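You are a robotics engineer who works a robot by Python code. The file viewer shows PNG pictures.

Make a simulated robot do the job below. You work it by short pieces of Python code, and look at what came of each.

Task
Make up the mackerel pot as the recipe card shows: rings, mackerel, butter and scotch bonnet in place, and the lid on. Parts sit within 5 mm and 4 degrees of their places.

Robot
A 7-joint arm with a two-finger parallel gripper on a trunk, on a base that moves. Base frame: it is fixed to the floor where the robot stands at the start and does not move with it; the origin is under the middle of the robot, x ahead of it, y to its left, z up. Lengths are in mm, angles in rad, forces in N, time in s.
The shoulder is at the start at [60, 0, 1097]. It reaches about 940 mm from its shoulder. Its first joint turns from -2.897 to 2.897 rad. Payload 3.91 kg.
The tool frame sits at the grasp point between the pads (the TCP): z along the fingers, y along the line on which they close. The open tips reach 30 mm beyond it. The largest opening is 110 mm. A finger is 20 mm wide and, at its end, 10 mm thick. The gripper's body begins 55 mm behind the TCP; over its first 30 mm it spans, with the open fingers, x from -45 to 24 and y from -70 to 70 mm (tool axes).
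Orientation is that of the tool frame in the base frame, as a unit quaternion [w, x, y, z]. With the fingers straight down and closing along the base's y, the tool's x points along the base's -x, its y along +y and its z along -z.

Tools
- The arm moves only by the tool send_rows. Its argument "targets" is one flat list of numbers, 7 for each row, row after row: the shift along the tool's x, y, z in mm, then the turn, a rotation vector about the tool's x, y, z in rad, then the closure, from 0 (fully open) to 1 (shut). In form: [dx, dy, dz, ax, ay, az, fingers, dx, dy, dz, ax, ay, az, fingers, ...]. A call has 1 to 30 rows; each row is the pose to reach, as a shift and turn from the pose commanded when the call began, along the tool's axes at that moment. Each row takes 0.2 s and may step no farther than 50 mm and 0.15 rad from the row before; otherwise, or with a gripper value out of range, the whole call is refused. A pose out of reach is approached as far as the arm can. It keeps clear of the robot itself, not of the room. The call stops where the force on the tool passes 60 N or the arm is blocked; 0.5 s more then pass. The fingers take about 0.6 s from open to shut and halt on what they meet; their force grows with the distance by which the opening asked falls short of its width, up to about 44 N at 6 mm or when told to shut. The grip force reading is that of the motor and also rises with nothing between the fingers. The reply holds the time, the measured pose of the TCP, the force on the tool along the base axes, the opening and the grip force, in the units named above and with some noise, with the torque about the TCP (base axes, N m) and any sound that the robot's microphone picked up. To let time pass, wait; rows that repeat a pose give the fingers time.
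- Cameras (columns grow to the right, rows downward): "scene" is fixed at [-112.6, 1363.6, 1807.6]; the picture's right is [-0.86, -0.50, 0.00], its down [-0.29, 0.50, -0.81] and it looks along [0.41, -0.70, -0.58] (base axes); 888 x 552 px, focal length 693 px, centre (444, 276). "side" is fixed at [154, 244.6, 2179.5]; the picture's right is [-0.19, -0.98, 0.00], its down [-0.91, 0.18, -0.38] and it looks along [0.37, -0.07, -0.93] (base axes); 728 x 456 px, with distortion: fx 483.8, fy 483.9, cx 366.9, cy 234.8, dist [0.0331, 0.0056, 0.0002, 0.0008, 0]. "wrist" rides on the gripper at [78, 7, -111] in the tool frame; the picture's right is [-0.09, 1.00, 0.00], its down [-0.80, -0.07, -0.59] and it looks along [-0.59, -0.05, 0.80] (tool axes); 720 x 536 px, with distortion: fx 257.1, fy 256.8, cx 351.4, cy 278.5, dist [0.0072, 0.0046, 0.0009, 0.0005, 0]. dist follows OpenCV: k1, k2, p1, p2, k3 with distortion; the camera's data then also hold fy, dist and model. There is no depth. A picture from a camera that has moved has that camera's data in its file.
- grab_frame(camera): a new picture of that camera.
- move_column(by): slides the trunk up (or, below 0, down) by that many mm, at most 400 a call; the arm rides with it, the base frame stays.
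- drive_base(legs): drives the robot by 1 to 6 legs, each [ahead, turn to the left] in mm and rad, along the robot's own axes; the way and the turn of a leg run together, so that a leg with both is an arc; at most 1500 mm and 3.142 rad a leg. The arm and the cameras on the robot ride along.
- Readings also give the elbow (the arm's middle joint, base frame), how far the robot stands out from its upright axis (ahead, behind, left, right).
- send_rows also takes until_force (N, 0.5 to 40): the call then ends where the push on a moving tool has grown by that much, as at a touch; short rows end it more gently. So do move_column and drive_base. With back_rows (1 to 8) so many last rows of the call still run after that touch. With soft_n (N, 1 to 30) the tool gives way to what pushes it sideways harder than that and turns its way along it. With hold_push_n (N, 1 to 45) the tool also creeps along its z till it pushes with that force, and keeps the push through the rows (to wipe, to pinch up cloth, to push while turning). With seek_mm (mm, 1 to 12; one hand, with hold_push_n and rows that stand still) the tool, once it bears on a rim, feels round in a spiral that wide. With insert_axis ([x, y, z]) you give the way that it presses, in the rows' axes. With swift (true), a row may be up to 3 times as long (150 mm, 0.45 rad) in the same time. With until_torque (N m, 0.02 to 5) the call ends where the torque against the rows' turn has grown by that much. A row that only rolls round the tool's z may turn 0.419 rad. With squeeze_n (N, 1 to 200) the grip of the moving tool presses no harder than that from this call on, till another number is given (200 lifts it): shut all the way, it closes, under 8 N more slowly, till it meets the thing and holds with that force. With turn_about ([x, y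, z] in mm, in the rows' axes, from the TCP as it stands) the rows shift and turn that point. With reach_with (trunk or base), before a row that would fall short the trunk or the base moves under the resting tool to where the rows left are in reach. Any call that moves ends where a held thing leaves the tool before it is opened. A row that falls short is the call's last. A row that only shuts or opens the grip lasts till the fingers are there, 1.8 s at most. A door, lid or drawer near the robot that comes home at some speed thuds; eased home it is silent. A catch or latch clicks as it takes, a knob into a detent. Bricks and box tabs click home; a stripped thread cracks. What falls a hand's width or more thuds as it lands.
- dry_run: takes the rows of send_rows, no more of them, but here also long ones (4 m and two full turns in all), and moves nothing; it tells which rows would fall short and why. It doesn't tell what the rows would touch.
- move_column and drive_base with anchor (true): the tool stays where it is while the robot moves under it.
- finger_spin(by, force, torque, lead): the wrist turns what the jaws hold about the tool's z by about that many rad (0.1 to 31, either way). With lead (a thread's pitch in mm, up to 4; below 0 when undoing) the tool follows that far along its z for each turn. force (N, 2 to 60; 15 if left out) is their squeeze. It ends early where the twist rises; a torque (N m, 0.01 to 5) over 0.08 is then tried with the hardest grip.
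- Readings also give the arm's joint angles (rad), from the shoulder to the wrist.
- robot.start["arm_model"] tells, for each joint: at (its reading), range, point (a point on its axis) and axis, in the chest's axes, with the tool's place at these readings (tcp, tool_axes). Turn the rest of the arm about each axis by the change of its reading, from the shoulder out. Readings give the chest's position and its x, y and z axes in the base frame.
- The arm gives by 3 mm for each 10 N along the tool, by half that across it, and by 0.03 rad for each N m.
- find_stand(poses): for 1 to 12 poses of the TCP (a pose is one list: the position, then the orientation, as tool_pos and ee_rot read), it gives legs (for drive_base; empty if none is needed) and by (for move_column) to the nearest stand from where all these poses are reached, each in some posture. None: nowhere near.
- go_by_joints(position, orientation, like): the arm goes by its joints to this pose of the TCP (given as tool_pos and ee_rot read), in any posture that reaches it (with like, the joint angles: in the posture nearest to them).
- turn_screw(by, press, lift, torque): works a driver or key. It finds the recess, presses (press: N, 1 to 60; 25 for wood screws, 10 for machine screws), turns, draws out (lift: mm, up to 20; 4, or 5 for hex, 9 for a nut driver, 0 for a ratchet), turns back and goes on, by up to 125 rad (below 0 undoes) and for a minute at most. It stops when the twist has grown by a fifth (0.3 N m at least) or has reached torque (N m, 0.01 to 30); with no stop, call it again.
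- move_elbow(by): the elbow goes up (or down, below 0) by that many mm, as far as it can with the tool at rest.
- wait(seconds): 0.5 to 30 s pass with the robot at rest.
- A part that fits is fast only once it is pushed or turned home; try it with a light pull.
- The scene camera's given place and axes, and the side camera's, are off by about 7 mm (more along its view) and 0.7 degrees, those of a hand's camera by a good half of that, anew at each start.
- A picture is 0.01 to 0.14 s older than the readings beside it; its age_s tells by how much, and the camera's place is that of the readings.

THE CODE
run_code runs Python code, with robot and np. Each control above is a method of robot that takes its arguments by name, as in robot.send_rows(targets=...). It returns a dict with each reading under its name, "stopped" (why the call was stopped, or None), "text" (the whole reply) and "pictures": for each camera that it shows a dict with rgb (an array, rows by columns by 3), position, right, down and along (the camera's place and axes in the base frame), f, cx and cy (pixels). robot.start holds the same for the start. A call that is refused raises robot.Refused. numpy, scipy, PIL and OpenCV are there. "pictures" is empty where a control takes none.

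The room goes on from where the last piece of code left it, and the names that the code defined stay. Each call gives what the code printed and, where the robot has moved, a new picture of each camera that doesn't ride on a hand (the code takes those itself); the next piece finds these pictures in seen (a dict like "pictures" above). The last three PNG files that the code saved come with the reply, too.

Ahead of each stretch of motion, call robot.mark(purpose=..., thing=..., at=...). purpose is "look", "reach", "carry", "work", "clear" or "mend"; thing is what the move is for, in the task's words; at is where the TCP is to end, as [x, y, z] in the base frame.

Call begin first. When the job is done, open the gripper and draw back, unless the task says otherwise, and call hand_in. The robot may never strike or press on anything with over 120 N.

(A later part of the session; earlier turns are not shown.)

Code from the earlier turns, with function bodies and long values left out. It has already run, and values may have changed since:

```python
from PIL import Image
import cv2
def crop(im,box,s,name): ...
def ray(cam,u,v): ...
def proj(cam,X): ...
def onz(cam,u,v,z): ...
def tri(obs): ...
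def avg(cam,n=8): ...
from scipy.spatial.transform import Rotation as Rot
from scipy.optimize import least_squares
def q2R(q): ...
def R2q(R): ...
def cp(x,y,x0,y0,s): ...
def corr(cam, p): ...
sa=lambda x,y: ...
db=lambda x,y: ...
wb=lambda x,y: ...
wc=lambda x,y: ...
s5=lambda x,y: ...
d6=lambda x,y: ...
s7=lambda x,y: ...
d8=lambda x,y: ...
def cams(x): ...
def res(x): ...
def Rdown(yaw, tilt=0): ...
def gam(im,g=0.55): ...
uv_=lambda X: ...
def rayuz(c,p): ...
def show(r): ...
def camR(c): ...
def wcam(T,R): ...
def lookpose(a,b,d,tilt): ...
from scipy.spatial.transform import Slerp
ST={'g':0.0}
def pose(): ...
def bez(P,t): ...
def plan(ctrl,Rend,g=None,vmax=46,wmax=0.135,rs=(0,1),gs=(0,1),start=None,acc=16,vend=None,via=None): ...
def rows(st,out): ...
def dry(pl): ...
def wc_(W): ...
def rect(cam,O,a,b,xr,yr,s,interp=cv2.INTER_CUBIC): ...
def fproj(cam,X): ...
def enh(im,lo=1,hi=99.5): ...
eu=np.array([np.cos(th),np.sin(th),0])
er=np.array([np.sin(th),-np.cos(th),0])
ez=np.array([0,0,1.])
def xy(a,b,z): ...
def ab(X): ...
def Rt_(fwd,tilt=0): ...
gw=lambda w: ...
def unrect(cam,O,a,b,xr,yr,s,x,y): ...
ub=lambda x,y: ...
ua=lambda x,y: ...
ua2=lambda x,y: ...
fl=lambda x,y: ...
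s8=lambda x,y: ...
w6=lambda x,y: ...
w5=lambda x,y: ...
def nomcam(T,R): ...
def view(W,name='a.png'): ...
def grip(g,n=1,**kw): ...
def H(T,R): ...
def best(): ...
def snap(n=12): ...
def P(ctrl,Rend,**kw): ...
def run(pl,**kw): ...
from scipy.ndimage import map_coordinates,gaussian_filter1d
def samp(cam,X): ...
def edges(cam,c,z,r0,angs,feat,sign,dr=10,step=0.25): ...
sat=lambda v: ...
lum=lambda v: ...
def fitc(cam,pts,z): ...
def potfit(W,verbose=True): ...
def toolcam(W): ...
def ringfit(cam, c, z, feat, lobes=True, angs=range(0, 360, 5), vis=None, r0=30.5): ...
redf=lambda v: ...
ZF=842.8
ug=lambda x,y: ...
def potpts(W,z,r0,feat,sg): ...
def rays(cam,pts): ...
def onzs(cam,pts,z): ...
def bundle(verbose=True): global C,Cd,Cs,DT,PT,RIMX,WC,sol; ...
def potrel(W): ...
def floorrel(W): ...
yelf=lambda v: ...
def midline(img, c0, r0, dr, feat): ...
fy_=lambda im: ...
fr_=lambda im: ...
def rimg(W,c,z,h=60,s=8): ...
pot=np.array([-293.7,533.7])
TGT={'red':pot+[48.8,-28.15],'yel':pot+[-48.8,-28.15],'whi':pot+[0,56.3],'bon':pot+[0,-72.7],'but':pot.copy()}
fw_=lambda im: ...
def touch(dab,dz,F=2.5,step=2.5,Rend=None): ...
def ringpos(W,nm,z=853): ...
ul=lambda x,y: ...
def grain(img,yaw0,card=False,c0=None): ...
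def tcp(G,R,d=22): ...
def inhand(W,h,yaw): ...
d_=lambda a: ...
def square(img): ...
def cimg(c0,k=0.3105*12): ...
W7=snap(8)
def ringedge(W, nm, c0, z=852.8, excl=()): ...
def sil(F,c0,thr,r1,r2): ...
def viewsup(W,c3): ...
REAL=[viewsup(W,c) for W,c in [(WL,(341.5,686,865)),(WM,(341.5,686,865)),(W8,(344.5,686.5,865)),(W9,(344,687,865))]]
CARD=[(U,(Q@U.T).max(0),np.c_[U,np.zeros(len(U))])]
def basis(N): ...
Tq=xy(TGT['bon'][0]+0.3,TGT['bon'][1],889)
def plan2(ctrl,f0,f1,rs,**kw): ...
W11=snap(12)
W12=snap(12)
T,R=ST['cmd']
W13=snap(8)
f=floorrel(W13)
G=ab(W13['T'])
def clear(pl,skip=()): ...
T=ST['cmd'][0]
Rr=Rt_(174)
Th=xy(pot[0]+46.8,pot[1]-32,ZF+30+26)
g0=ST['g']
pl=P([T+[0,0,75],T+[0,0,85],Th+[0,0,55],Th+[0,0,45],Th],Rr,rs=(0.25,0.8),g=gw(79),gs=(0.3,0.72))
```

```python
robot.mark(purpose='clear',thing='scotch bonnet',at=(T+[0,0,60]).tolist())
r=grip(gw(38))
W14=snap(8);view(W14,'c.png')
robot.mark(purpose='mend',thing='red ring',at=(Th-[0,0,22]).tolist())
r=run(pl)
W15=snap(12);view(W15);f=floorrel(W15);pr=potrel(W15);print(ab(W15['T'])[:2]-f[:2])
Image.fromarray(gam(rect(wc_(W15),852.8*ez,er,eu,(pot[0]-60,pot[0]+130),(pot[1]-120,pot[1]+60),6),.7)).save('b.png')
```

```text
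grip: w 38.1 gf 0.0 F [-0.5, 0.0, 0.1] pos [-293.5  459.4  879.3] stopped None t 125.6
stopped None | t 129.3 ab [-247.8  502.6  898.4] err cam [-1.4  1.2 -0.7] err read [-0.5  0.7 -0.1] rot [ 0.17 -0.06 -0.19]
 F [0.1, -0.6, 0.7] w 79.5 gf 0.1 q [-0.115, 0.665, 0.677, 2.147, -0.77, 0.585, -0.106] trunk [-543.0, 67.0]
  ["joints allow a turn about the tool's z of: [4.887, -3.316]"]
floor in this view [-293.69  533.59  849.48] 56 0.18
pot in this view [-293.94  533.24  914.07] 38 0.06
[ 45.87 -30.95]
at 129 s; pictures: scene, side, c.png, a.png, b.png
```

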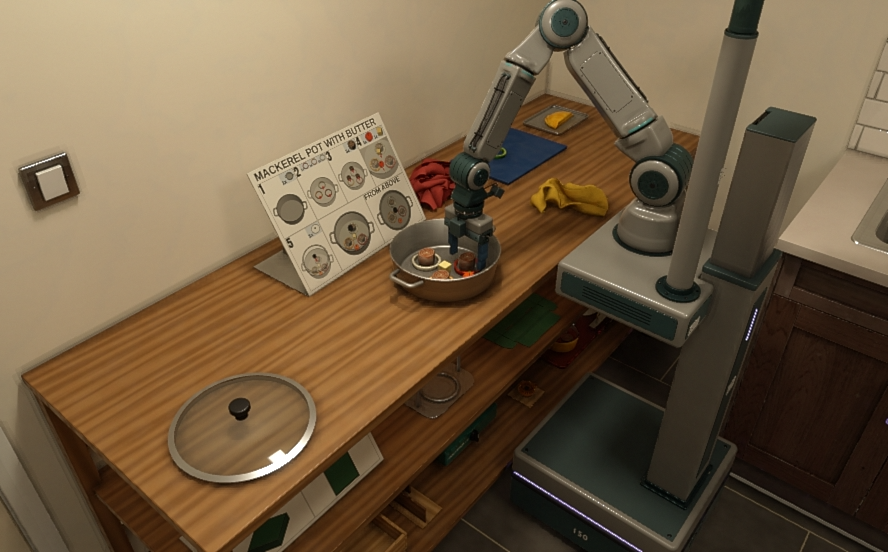

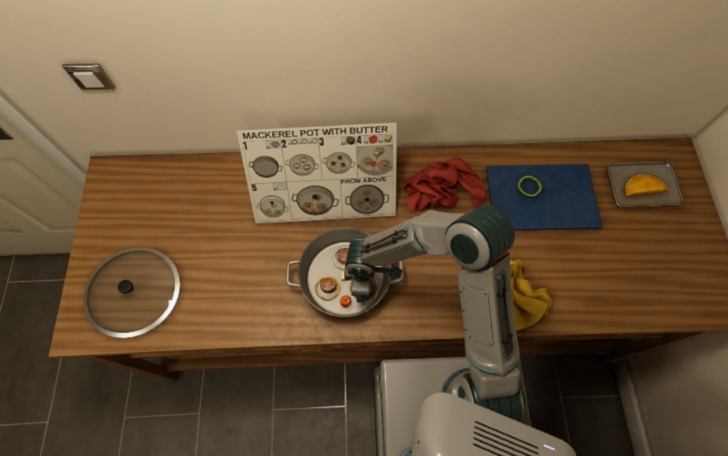

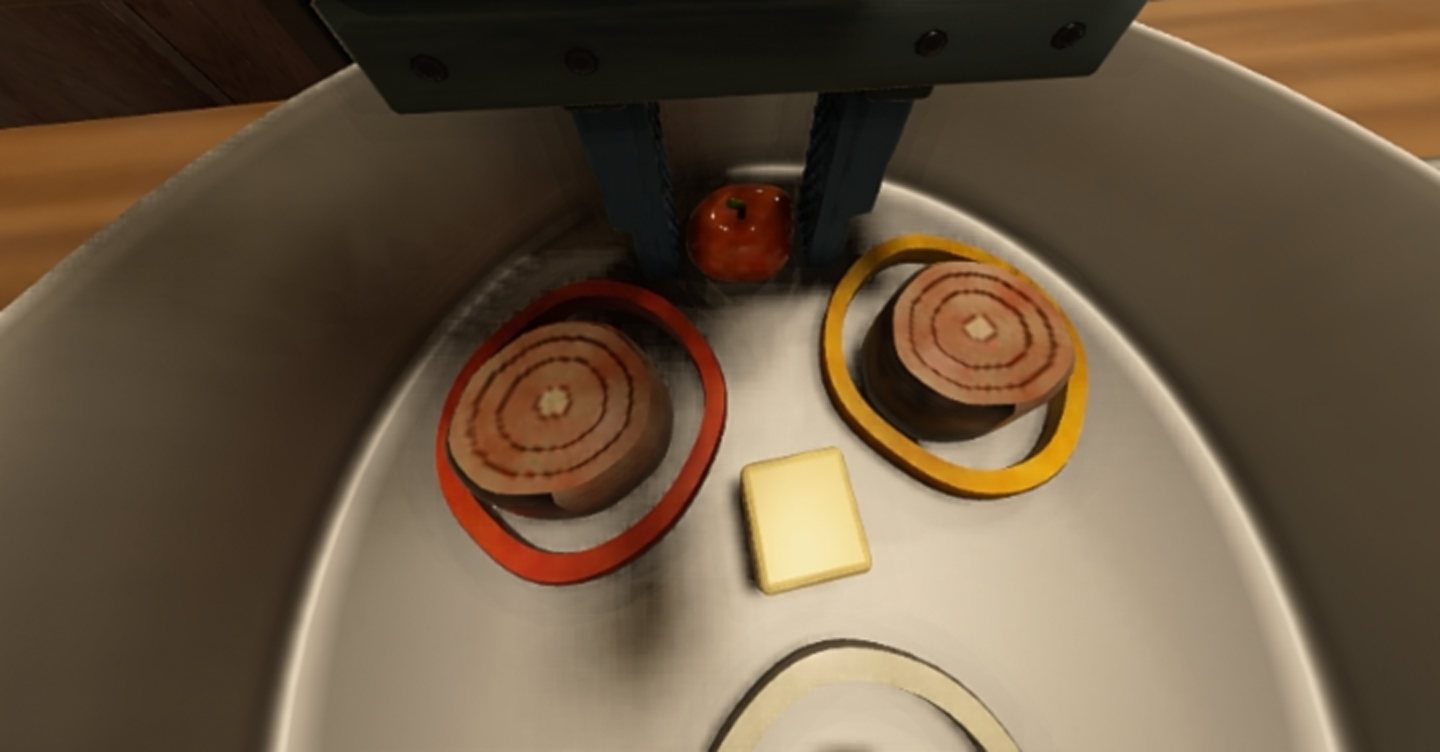

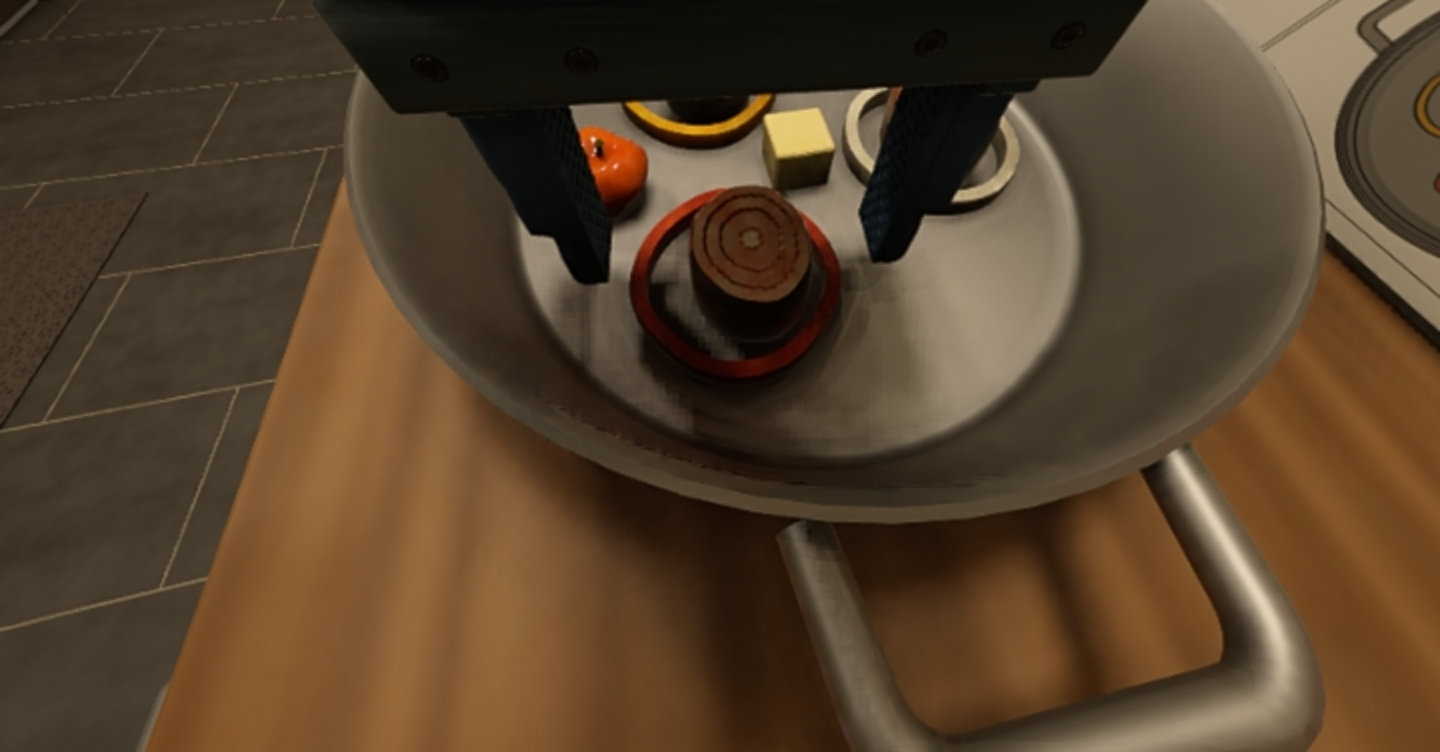

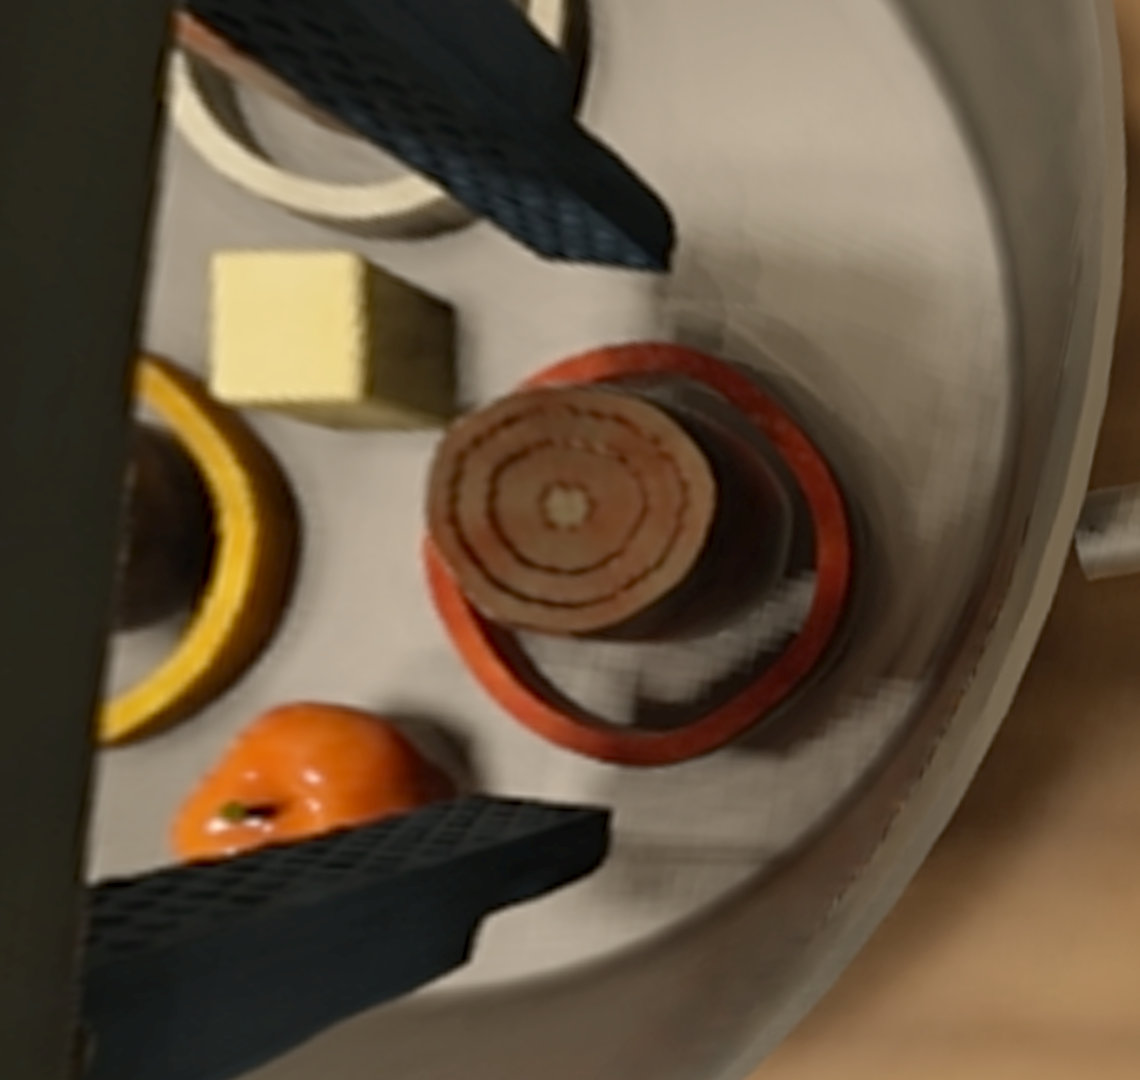

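```python
r=touch((0.8,-0.5),21.5,F=3,step=4.5)
assert not r['stopped']
r=grip(1,squeeze_n=6)
def ringsat(W,nm,c0,z,excl=()):
    img=rimg(W,c0,z).astype(float);nad=(ab(wc_(W)['position'])[:2]-c0)*8
    F=img[...,0]-img[...,1] if nm=='red' else img[...,0]-img[...,2]
    F=cv2.GaussianBlur(np.log(np.maximum(F,0)+12),(0,0),1.5);Q=[]
    for a in range(0,360,3):
        if any(lo<=a<=hi for lo,hi in excl): continue
        d=np.array([np.cos(np.radians(a)),np.sin(np.radians(a))]);rr=np.arange(245,320,.5)
        v=map_coordinates(F,[480-rr*d[1],480+rr*d[0]],order=1);g=gaussian_filter1d(v,3,order=1);i=g.argmin()
        if g[i]<-0.02: Q.append(rr[i]*d)
    Q=np.array(Q)
    def rs(x):
        d=Q-x[:2];ph=np.arctan2(d[:,1],d[:,0]);return np.r_[np.linalg.norm(d,axis=1)-x[2]*(1+0.022*np.cos(4*(ph-np.radians(x[3]))))-x[4]*np.cos(2*ph)-x[5]*np.sin(2*ph),x[4:]*.3]
    s=least_squares(rs,[0,0,275,0,0,0],loss='cauchy',f_scale=1.5)
    return c0+s.x[:2]/8,s.x[3].round(1),(s.x[2]/8).round(1),len(Q),np.median(abs(s.fun)).round(2)
W16=snap(12);view(W16);f=floorrel(W16);G=ab(W16['T']);print('tool rel',G[:2]-f[:2])
print(ringsat(W15,'red',np.array([-247.5,501.5]),853.5,excl=[(120,180)]),ringsat(W16,'red',G[:2],853.5,excl=[(115,220)]))
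print(ringsat(W11,'red',np.array([-246.3,500.3]),852.8,excl=[(0,20),(300,360)]),ringsat(W7,'red',np.array([-245.5,501.3]),852.8,excl=[(0,45),(345,360)]))
Image.fromarray(gam(rimg(W16,G,853.5),.7)).save('b.png')
```

```text
stopped None | t 130.6 ab [-246.6  502.3  877.2] err cam [-1.1  1.5 -0.7] err read [0.  0.6 0.4] rot [ 0.12 -0.12 -0.  ]
 F [0.8, -0.4, -0.8] w 79.5 gf 0.1 q [-0.155, 0.7, 0.625, 2.15, -0.817, 0.539, -0.068] trunk [-543.0, 67.0]
  ["joints allow a turn about the tool's z of: [4.887, -3.316]"]
grip: w 68.8 gf 5.8 F [0.0, -0.2, 0.5] pos [-247.5  502.7  876.3] stopped None t 132.0
floor in this view [-293.65  533.39  848.28] 55 0.29
tool rel [ 46.65 -31.22]
(array([-247.44,  501.47]), np.float64(-3.4), np.float64(34.9), 99, np.float64(0.94)) (array([-246.55,  502.31]), np.float64(-2.8), np.float64(34.2), 83, np.float64(1.08))
(array([-246.23,  500.1 ]), np.float64(-4.6), np.float64(34.9), 93, np.float64(0.92)) (array([-245.47,  501.23]), np.float64(-4.4), np.float64(35.2), 99, np.float64(0.96))
at 132 s; pictures: scene, side, a.png, b.png
```

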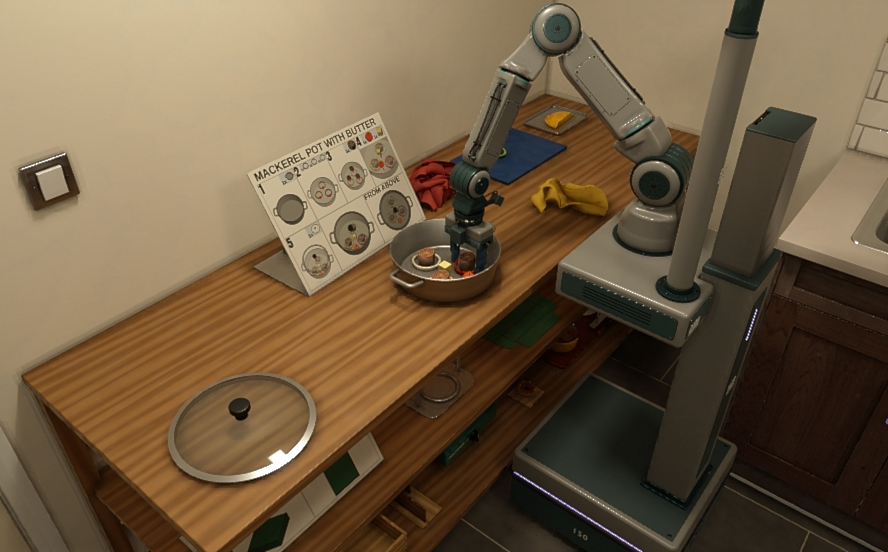

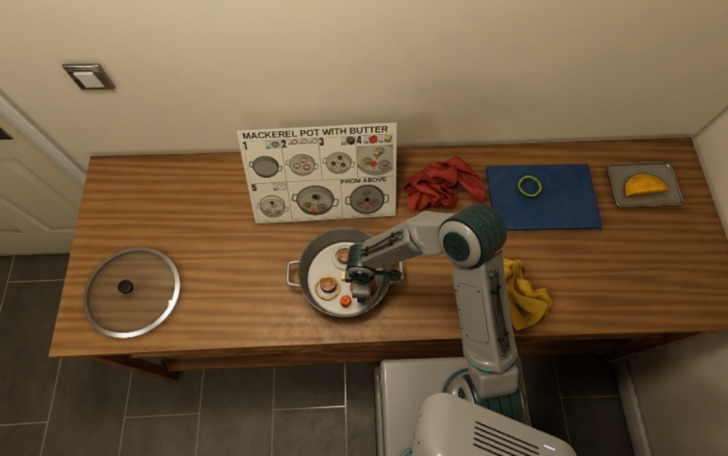

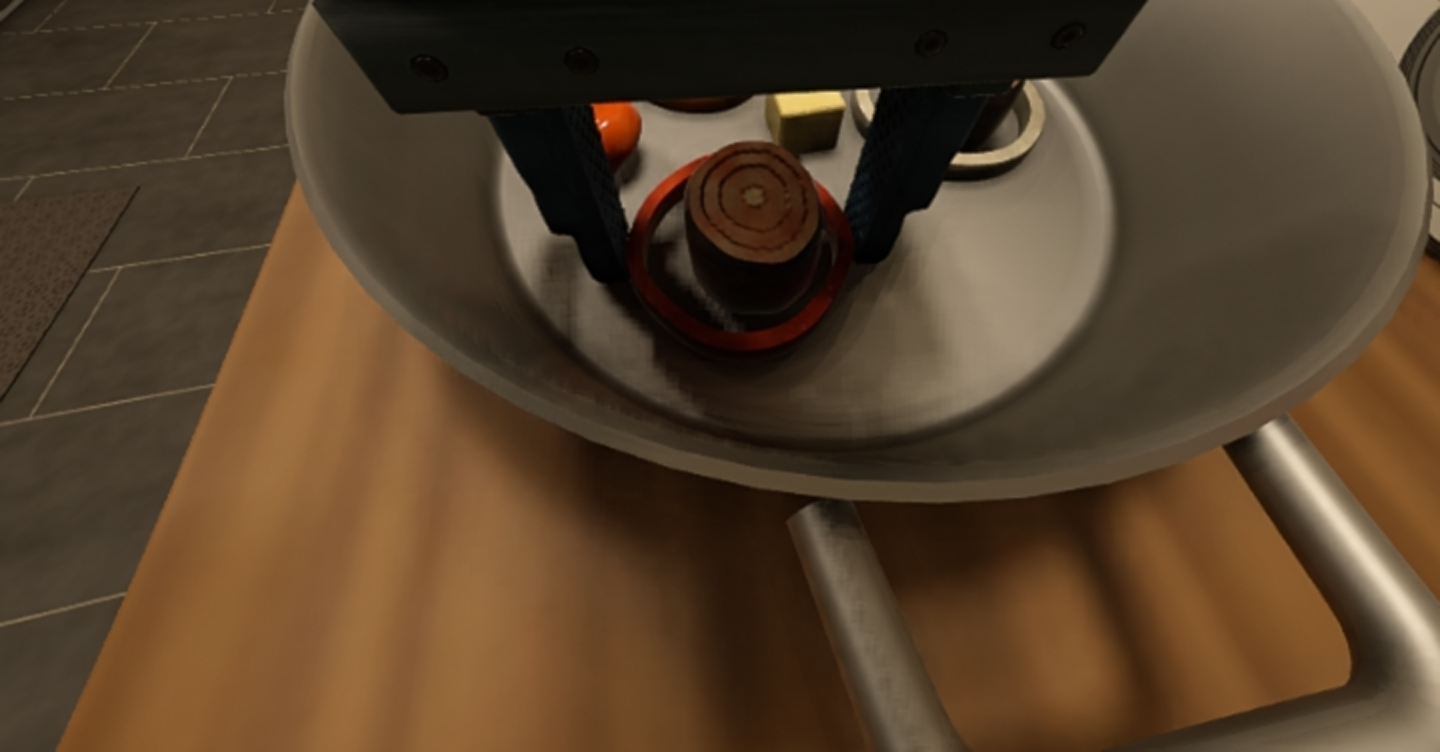

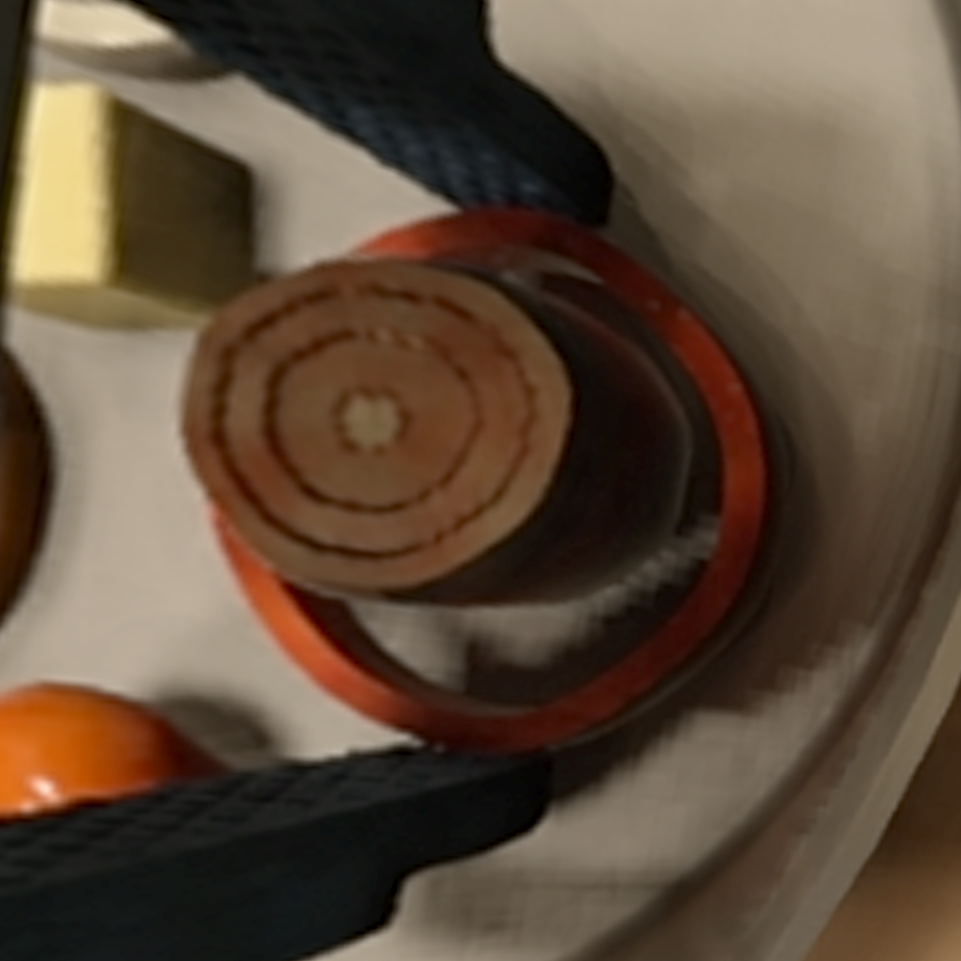

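```python
T,R=ST['cmd'];Rn=Rt_(178);d=2.0*er+3.0*eu
r=run(((T,R),[(T+d/2+0.3*ez,Rt_(176),1.0),(T+d+0.3*ez,Rn,1.0)]))
W17=snap(12);view(W17);f=floorrel(W17);pr=potrel(W17);G=ab(W17['T'])
o=ringsat(W17,'red',G[:2],853.5,excl=[(115,220)]);print(o,'rel',o[0]-f[:2],o[0]-pr[:2])
y,off,sz=grain(enh(rimg(W17,TGT['red'],876.5,30,8)),0);print('fish',TGT['red']+off-f[:2])
```

```text
stopped None | t 132.8 ab [-245.1  504.2  877.9] err cam [-1.2  0.1  0.8] err read [-0.8 -0.1 -0.1] rot [ 0.09 -0.17  0.17]
 F [0.3, 0.6, 0.1] w 68.7 gf 5.4 q [-0.136, 0.707, 0.641, 2.149, -0.833, 0.55, -0.136] trunk [-543.0, 67.0]
  ["joints allow a turn about the tool's z of: [4.887, -3.142]"]
floor in this view [-294.04  533.19  848.75] 55 0.23
pot in this view [-294.37  532.7   913.52] 28 0.07
(array([-245.15,  504.47]), np.float64(0.1), np.float64(34.4), 85, np.float64(1.18)) rel [ 48.89 -28.73] [ 49.22 -28.23]
yaw 1.0 off [-0.3 -0.4] size [129.9  86.3] 0.844 224
fish [ 48.89 -28.04]
at 133 s; pictures: scene, side, a.png
```

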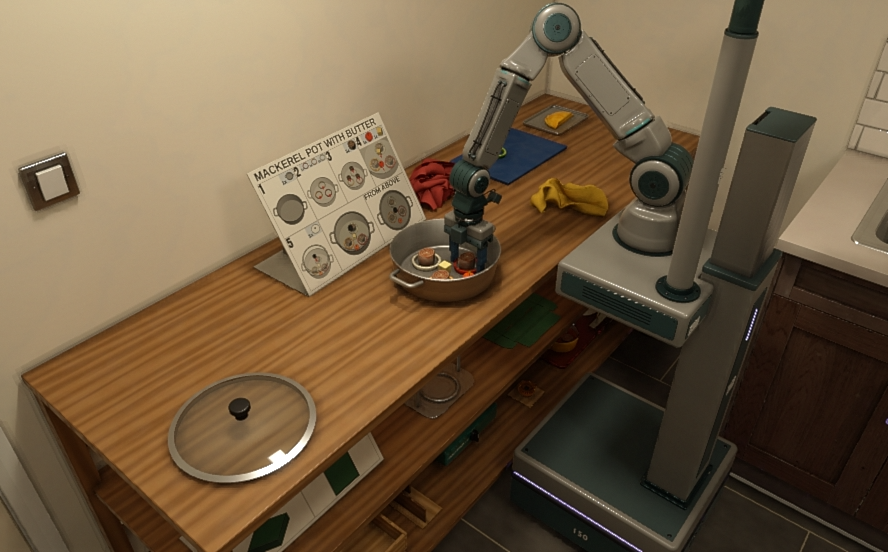

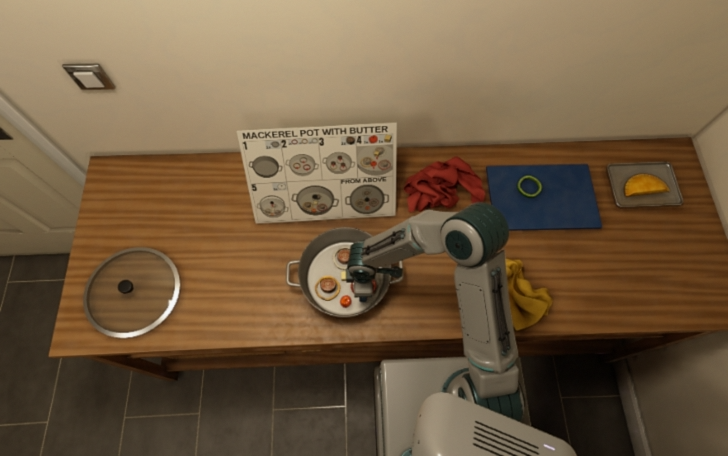

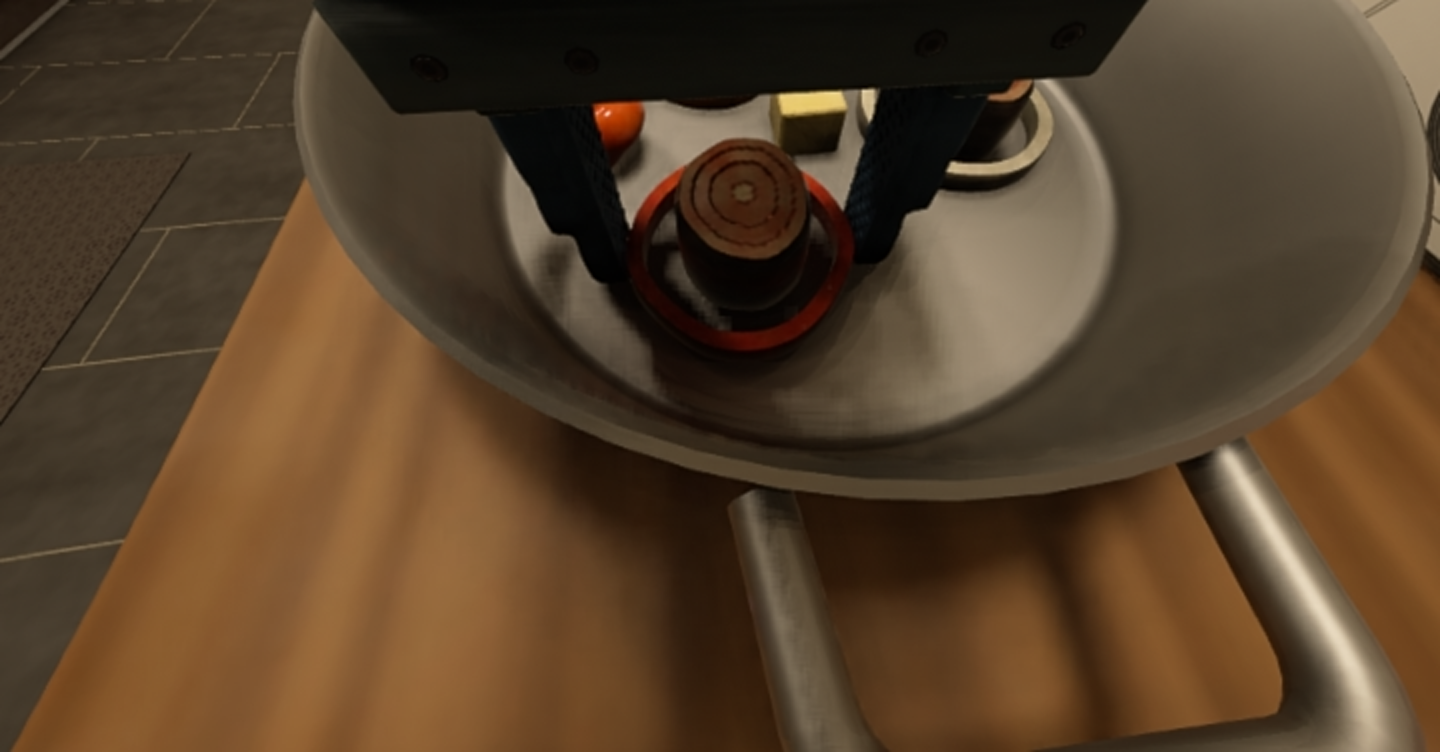

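```python
T=ST['cmd'][0]
Ry=Rt_(181);Th=xy(pot[0]-51.7+0.8,pot[1]-30.2-0.3,ZF+30+22)
g0=ST['g'];ST['g']=gw(78)
pl=P([T+[0,0,60],T+[0,0,70],Th+[0,0,55],Th+[0,0,45],Th],Ry,rs=(0.3,0.8),vmax=36)
clear(pl);clear(((Th,Ry),[(Th-[0,0,18],Ry,gw(78))]));ST['g']=g0
dry(pl);print([(ab(o[0]).round().tolist(),round(110*(1-o[2]))) for o in pl[1]])
```

```text
{'wall': 9.8, 'fishY': 12.8, 'fishR': 14.4, 'fishW': 23.6, 'butter': 22.4, 'bonnet': 13.9, 'ringW': 16.3}
{'wall': 6.5, 'fishY': 12.9, 'fishR': 73.8, 'fishW': 27.3, 'butter': 26.3, 'bonnet': 22.8, 'ringW': 17.3}
7 rows: every row is in reach
[([-244.0, 504.0, 892.0], 78), ([-249.0, 504.0, 918.0], 78), ([-273.0, 504.0, 938.0], 78), ([-305.0, 504.0, 942.0], 78), ([-335.0, 503.0, 932.0], 78), ([-344.0, 503.0, 908.0], 78), ([-345.0, 503.0, 895.0], 78)]
at 133 s; pictures: scene, side
```

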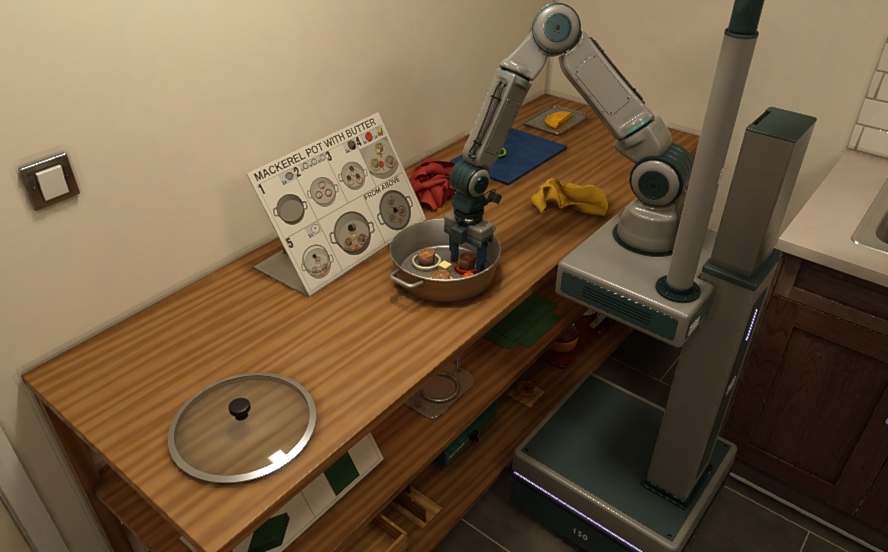

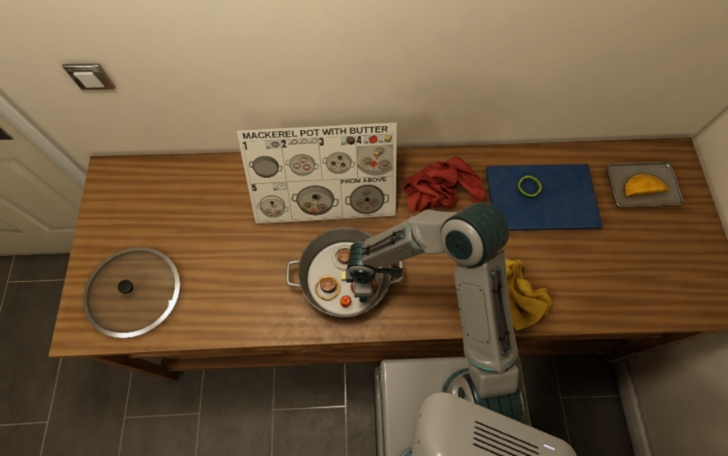

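```python
robot.mark(purpose='mend',thing='yellow ring',at=(Th-[0,0,18]).tolist())
r=grip(gw(78))
r=run(pl)
W18=snap(12);view(W18);f=floorrel(W18);G=ab(W18['T']);print('tool rel',G[:2]-f[:2])
o=ringsat(W18,'yel',G[:2],853,excl=[(125,235)]);print(o,'rel',o[0]-f[:2])
Image.fromarray(gam(rect(wc_(W18),852.8*ez,er,eu,(pot[0]-110,pot[0]+90),(pot[1]-110,pot[1]+100),6),.8)).save('b.png')
Image.fromarray(gam(rect(wc_(W18),859*ez,er,eu,(TGT['bon'][0]-30,TGT['bon'][0]+30),(TGT['bon'][1]-30,TGT['bon'][1]+30),12),.8)).save('c.png');print(ab(wc_(W18)['position']))
```

```text
grip: w 77.9 gf 0.1 F [-0.4, -0.2, 0.1] pos [-245.5  504.3  878.3] stopped None t 133.4
stopped None | t 135.3 ab [-344.3  503.6  895.7] err cam [0.4 0.5 1.7] err read [0.1 0.3 0. ] rot [ 0.05 -0.2  -0.04]
 F [0.8, 0.1, 1.0] w 77.9 gf 0.0 q [-0.295, 0.794, 0.707, 1.915, -0.773, 0.726, -0.126] trunk [-543.0, 67.0]
  ["joints allow a turn about the tool's z of: [4.712, -3.142]"]
floor in this view [-293.86  533.52  847.07] 68 0.17
tool rel [-50.49 -29.9 ]
(array([-345.12,  503.19]), np.float64(1.8), np.float64(34.5), 79, np.float64(1.37)) rel [-51.26 -30.33]
[-262.41  495.76 1005.79]
at 135 s; pictures: scene, side, a.png, b.png, c.png
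```

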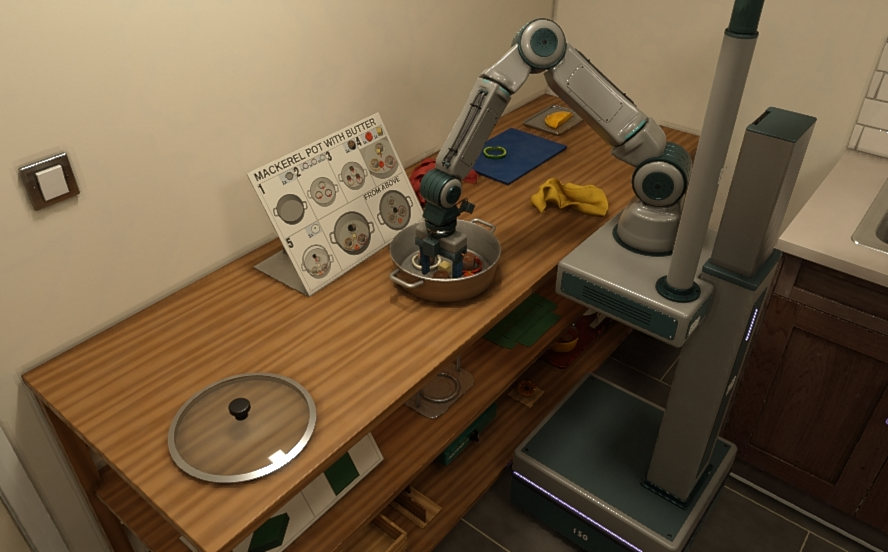

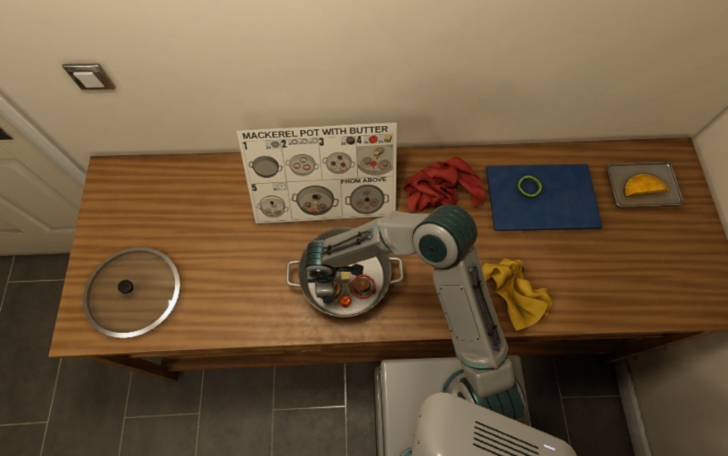

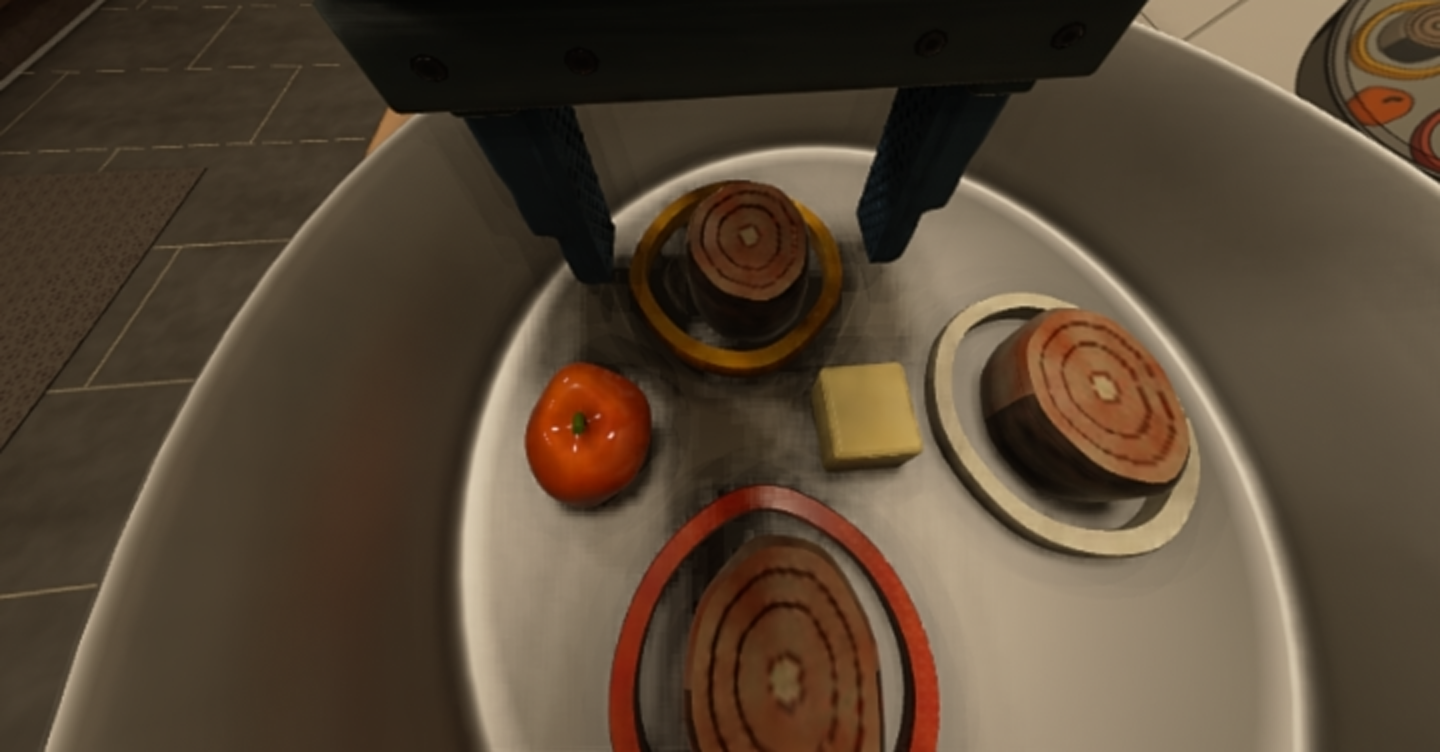

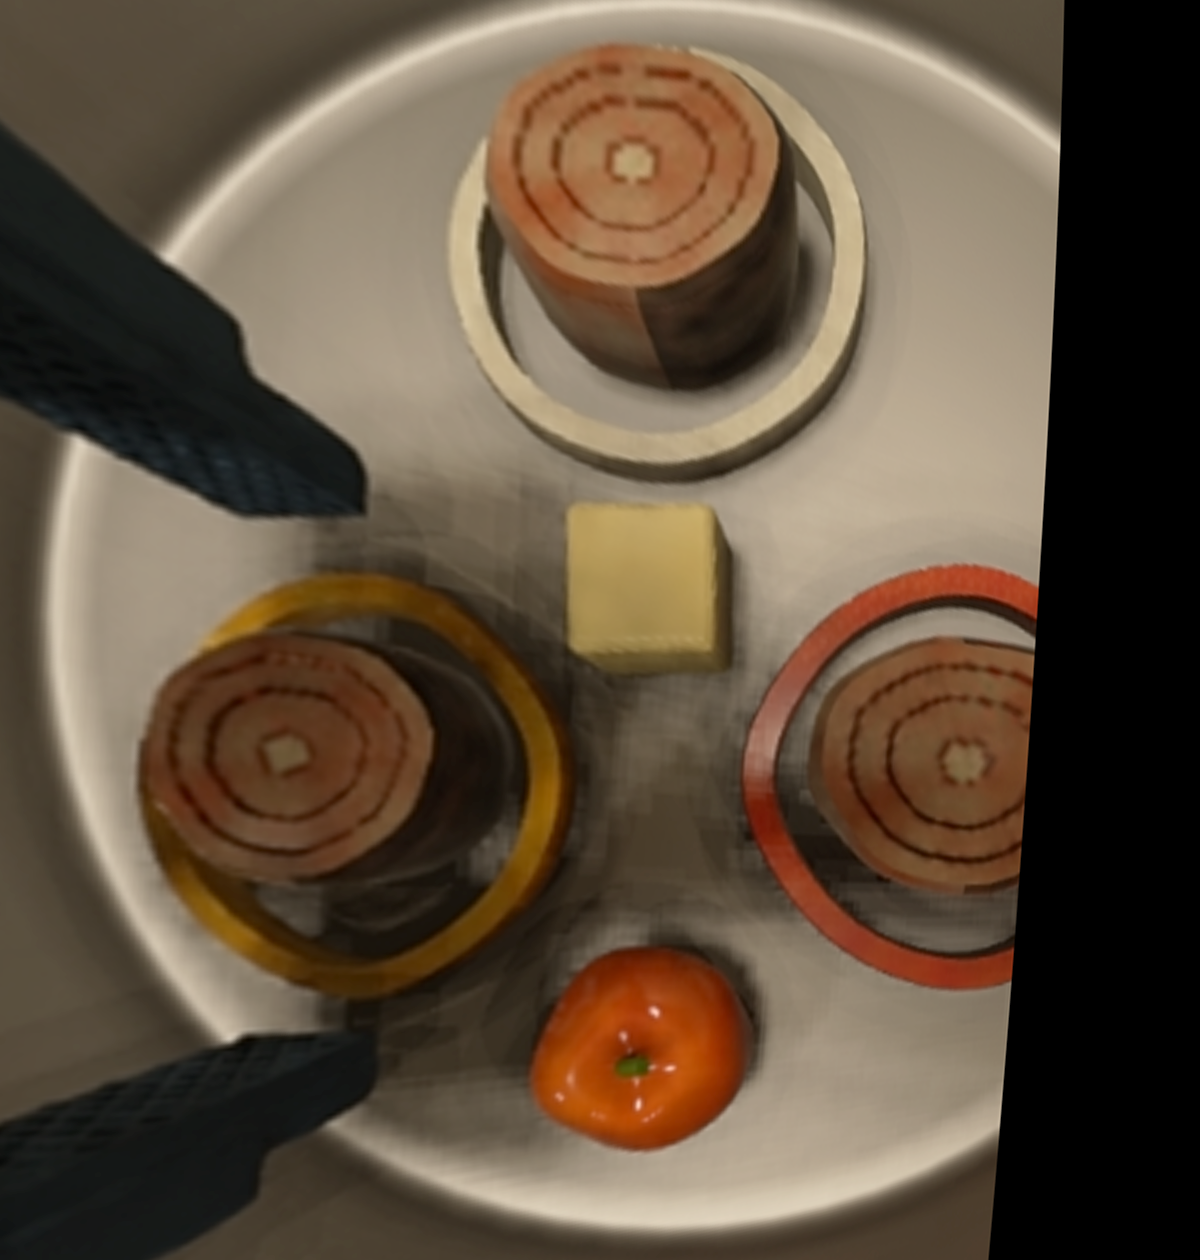

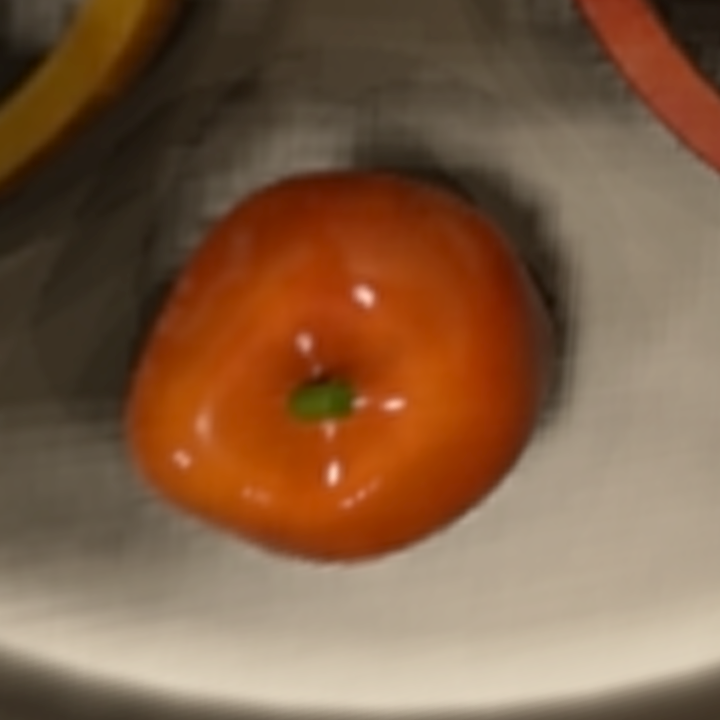

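```python
r=touch((-0.5,0.0),18,F=3,step=4.5)
assert not r['stopped']
r=grip(1,squeeze_n=6)
W19=snap(12);f=floorrel(W19);G=ab(W19['T'])
o=ringsat(W19,'yel',G[:2],853,excl=[(120,240)]);print(o,'rel',o[0]-f[:2])
e=np.array([-48.8,-28.15])-(o[0]-f[:2]);print('need',e)
assert np.linalg.norm(e)<5
T,R=ST['cmd'];d=(e[0]+0.5)*er+(e[1]+0.3)*eu
r=run(((T,R),[(T+d/2+0.3*ez,Rt_(180.4),1.0),(T+d+0.3*ez,Rt_(179.7),1.0)]))
W20=snap(16);view(W20);f=floorrel(W20);G=ab(W20['T'])
o=ringsat(W20,'yel',G[:2],853,excl=[(120,240)]);print(o,'rel',o[0]-f[:2])
for nm in ('yel','whi'):
    y,off,sz=grain(enh(rimg(W20,TGT[nm],876,30,8)),0);print(nm,'fish',TGT[nm]+off-f[:2])
o,y=square(rimg(W20,pot,865.5,25,8));print('butter',pot+o-f[:2])
Image.fromarray(gam(rect(wc_(W20),859*ez,er,eu,(TGT['bon'][0]-30,TGT['bon'][0]+30),(TGT['bon'][1]-30,TGT['bon'][1]+30),12),.8)).save('c.png')
def rhofit(REALS,rng):
    out=[]
    for rho in rng:
        Rz=Rot.from_euler('z',rho,degrees=True).as_matrix();V=REALS+[(u,h,n@Rz.T) for u,h,n in CARD];rowsA=[];b=[]
        for i,(u,h,n) in enumerate(V):
            B,w=basis(n);E=np.zeros((len(u),3*len(V)));E[:,3*i:3*i+2]=u;E[:,3*i+2]=1;rowsA.append(np.c_[B,E]);b.append(h)
        A=np.vstack(rowsA);b=np.concatenate(b);reg=np.diag(np.r_[w,np.tile([.01,.01,.1],len(V))]*0.5)
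        A2=np.vstack([A,reg]);b2=np.r_[b,np.zeros(len(reg))];x=np.linalg.lstsq(A2,b2,rcond=None)[0];out.append((rho,np.sum((A2@x-b2)**2)))
    return np.array(out).T
NEW=[viewsup(W,(TGT['bon'][0]-1.3,TGT['bon'][1],858)) for W in (W18,W20)]
Rz=Rot.from_euler('z',198.4,degrees=True).as_matrix()
print(rhofit(NEW,range(-12,22,3)));print(rhofit(NEW+[(u,h,n@Rz.T) for u,h,n in REAL],range(-12,22,3)))
```

```text
stopped None | t 136.5 ab [-346.5  504.2  876.9] err cam [-0.8  1.2  0. ] err read [-1.9  0.8  0.2] rot [ 0.05 -0.13 -0.  ]
 F [0.5, -0.4, -0.5] w 77.9 gf 0.1 q [-0.323, 0.827, 0.672, 1.911, -0.801, 0.691, -0.103] trunk [-543.0, 67.0]
  ["joints allow a turn about the tool's z of: [4.712, -3.142]"]
grip: w 69.3 gf 4.3 F [0.1, -1.8, 0.4] pos [-346.1  504.1  876.6] stopped None t 137.4
floor in this view [-294.63  534.06  847.05] 59 0.13
(array([-346.28,  504.06]), np.float64(2.4), np.float64(34.5), 77, np.float64(1.07)) rel [-51.64 -30.01]
need [2.84 1.86]
stopped None | t 138.2 ab [-342.4  506.5  876.8] err cam [-0.7  1.2 -1.1] err read [-0.7  1.1  0.5] rot [ 0.02 -0.08  0.06]
 F [-0.8, 0.1, 0.5] w 69.3 gf 4.8 q [-0.316, 0.822, 0.668, 1.915, -0.796, 0.689, -0.094] trunk [-543.0, 67.0]
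  ["joints allow a turn about the tool's z of: [4.712, -3.142]"]
floor in this view [-294.38  533.61  846.55] 58 0.16
(array([-342.19,  506.6 ]), np.float64(-11.0), np.float64(35.1), 77, np.float64(1.3)) rel [-47.81 -27.01]
yaw 0.3 off [0.3 1.2] size [129.8  86.3] 0.842 229
yel fish [-47.81 -26.9 ]
yaw 0.6 off [ 0.5 -0.1] size [130.4  86.5] 0.838 237
whi fish [ 1.15 56.29]
square off [-0.62  0.38] size 23.5 22.8 yaw 0.0
butter [0.05 0.46]
[[-12.    -9.    -6.    -3.     0.     3.     6.     9.    12.    15.
   18.    21.  ]
 [ 12.82  12.3   11.79  11.34  10.97  10.71  10.61  10.67  10.9   11.3
   11.87  12.59]]
[[-12.    -9.    -6.    -3.     0.     3.     6.     9.    12.    15.
   18.    21.  ]
 [ 25.44  23.91  22.68  21.78  21.27  21.2   21.59  22.5   23.92  25.88
   28.33  31.26]]
at 138 s; pictures: scene, side, a.png, c.png
```

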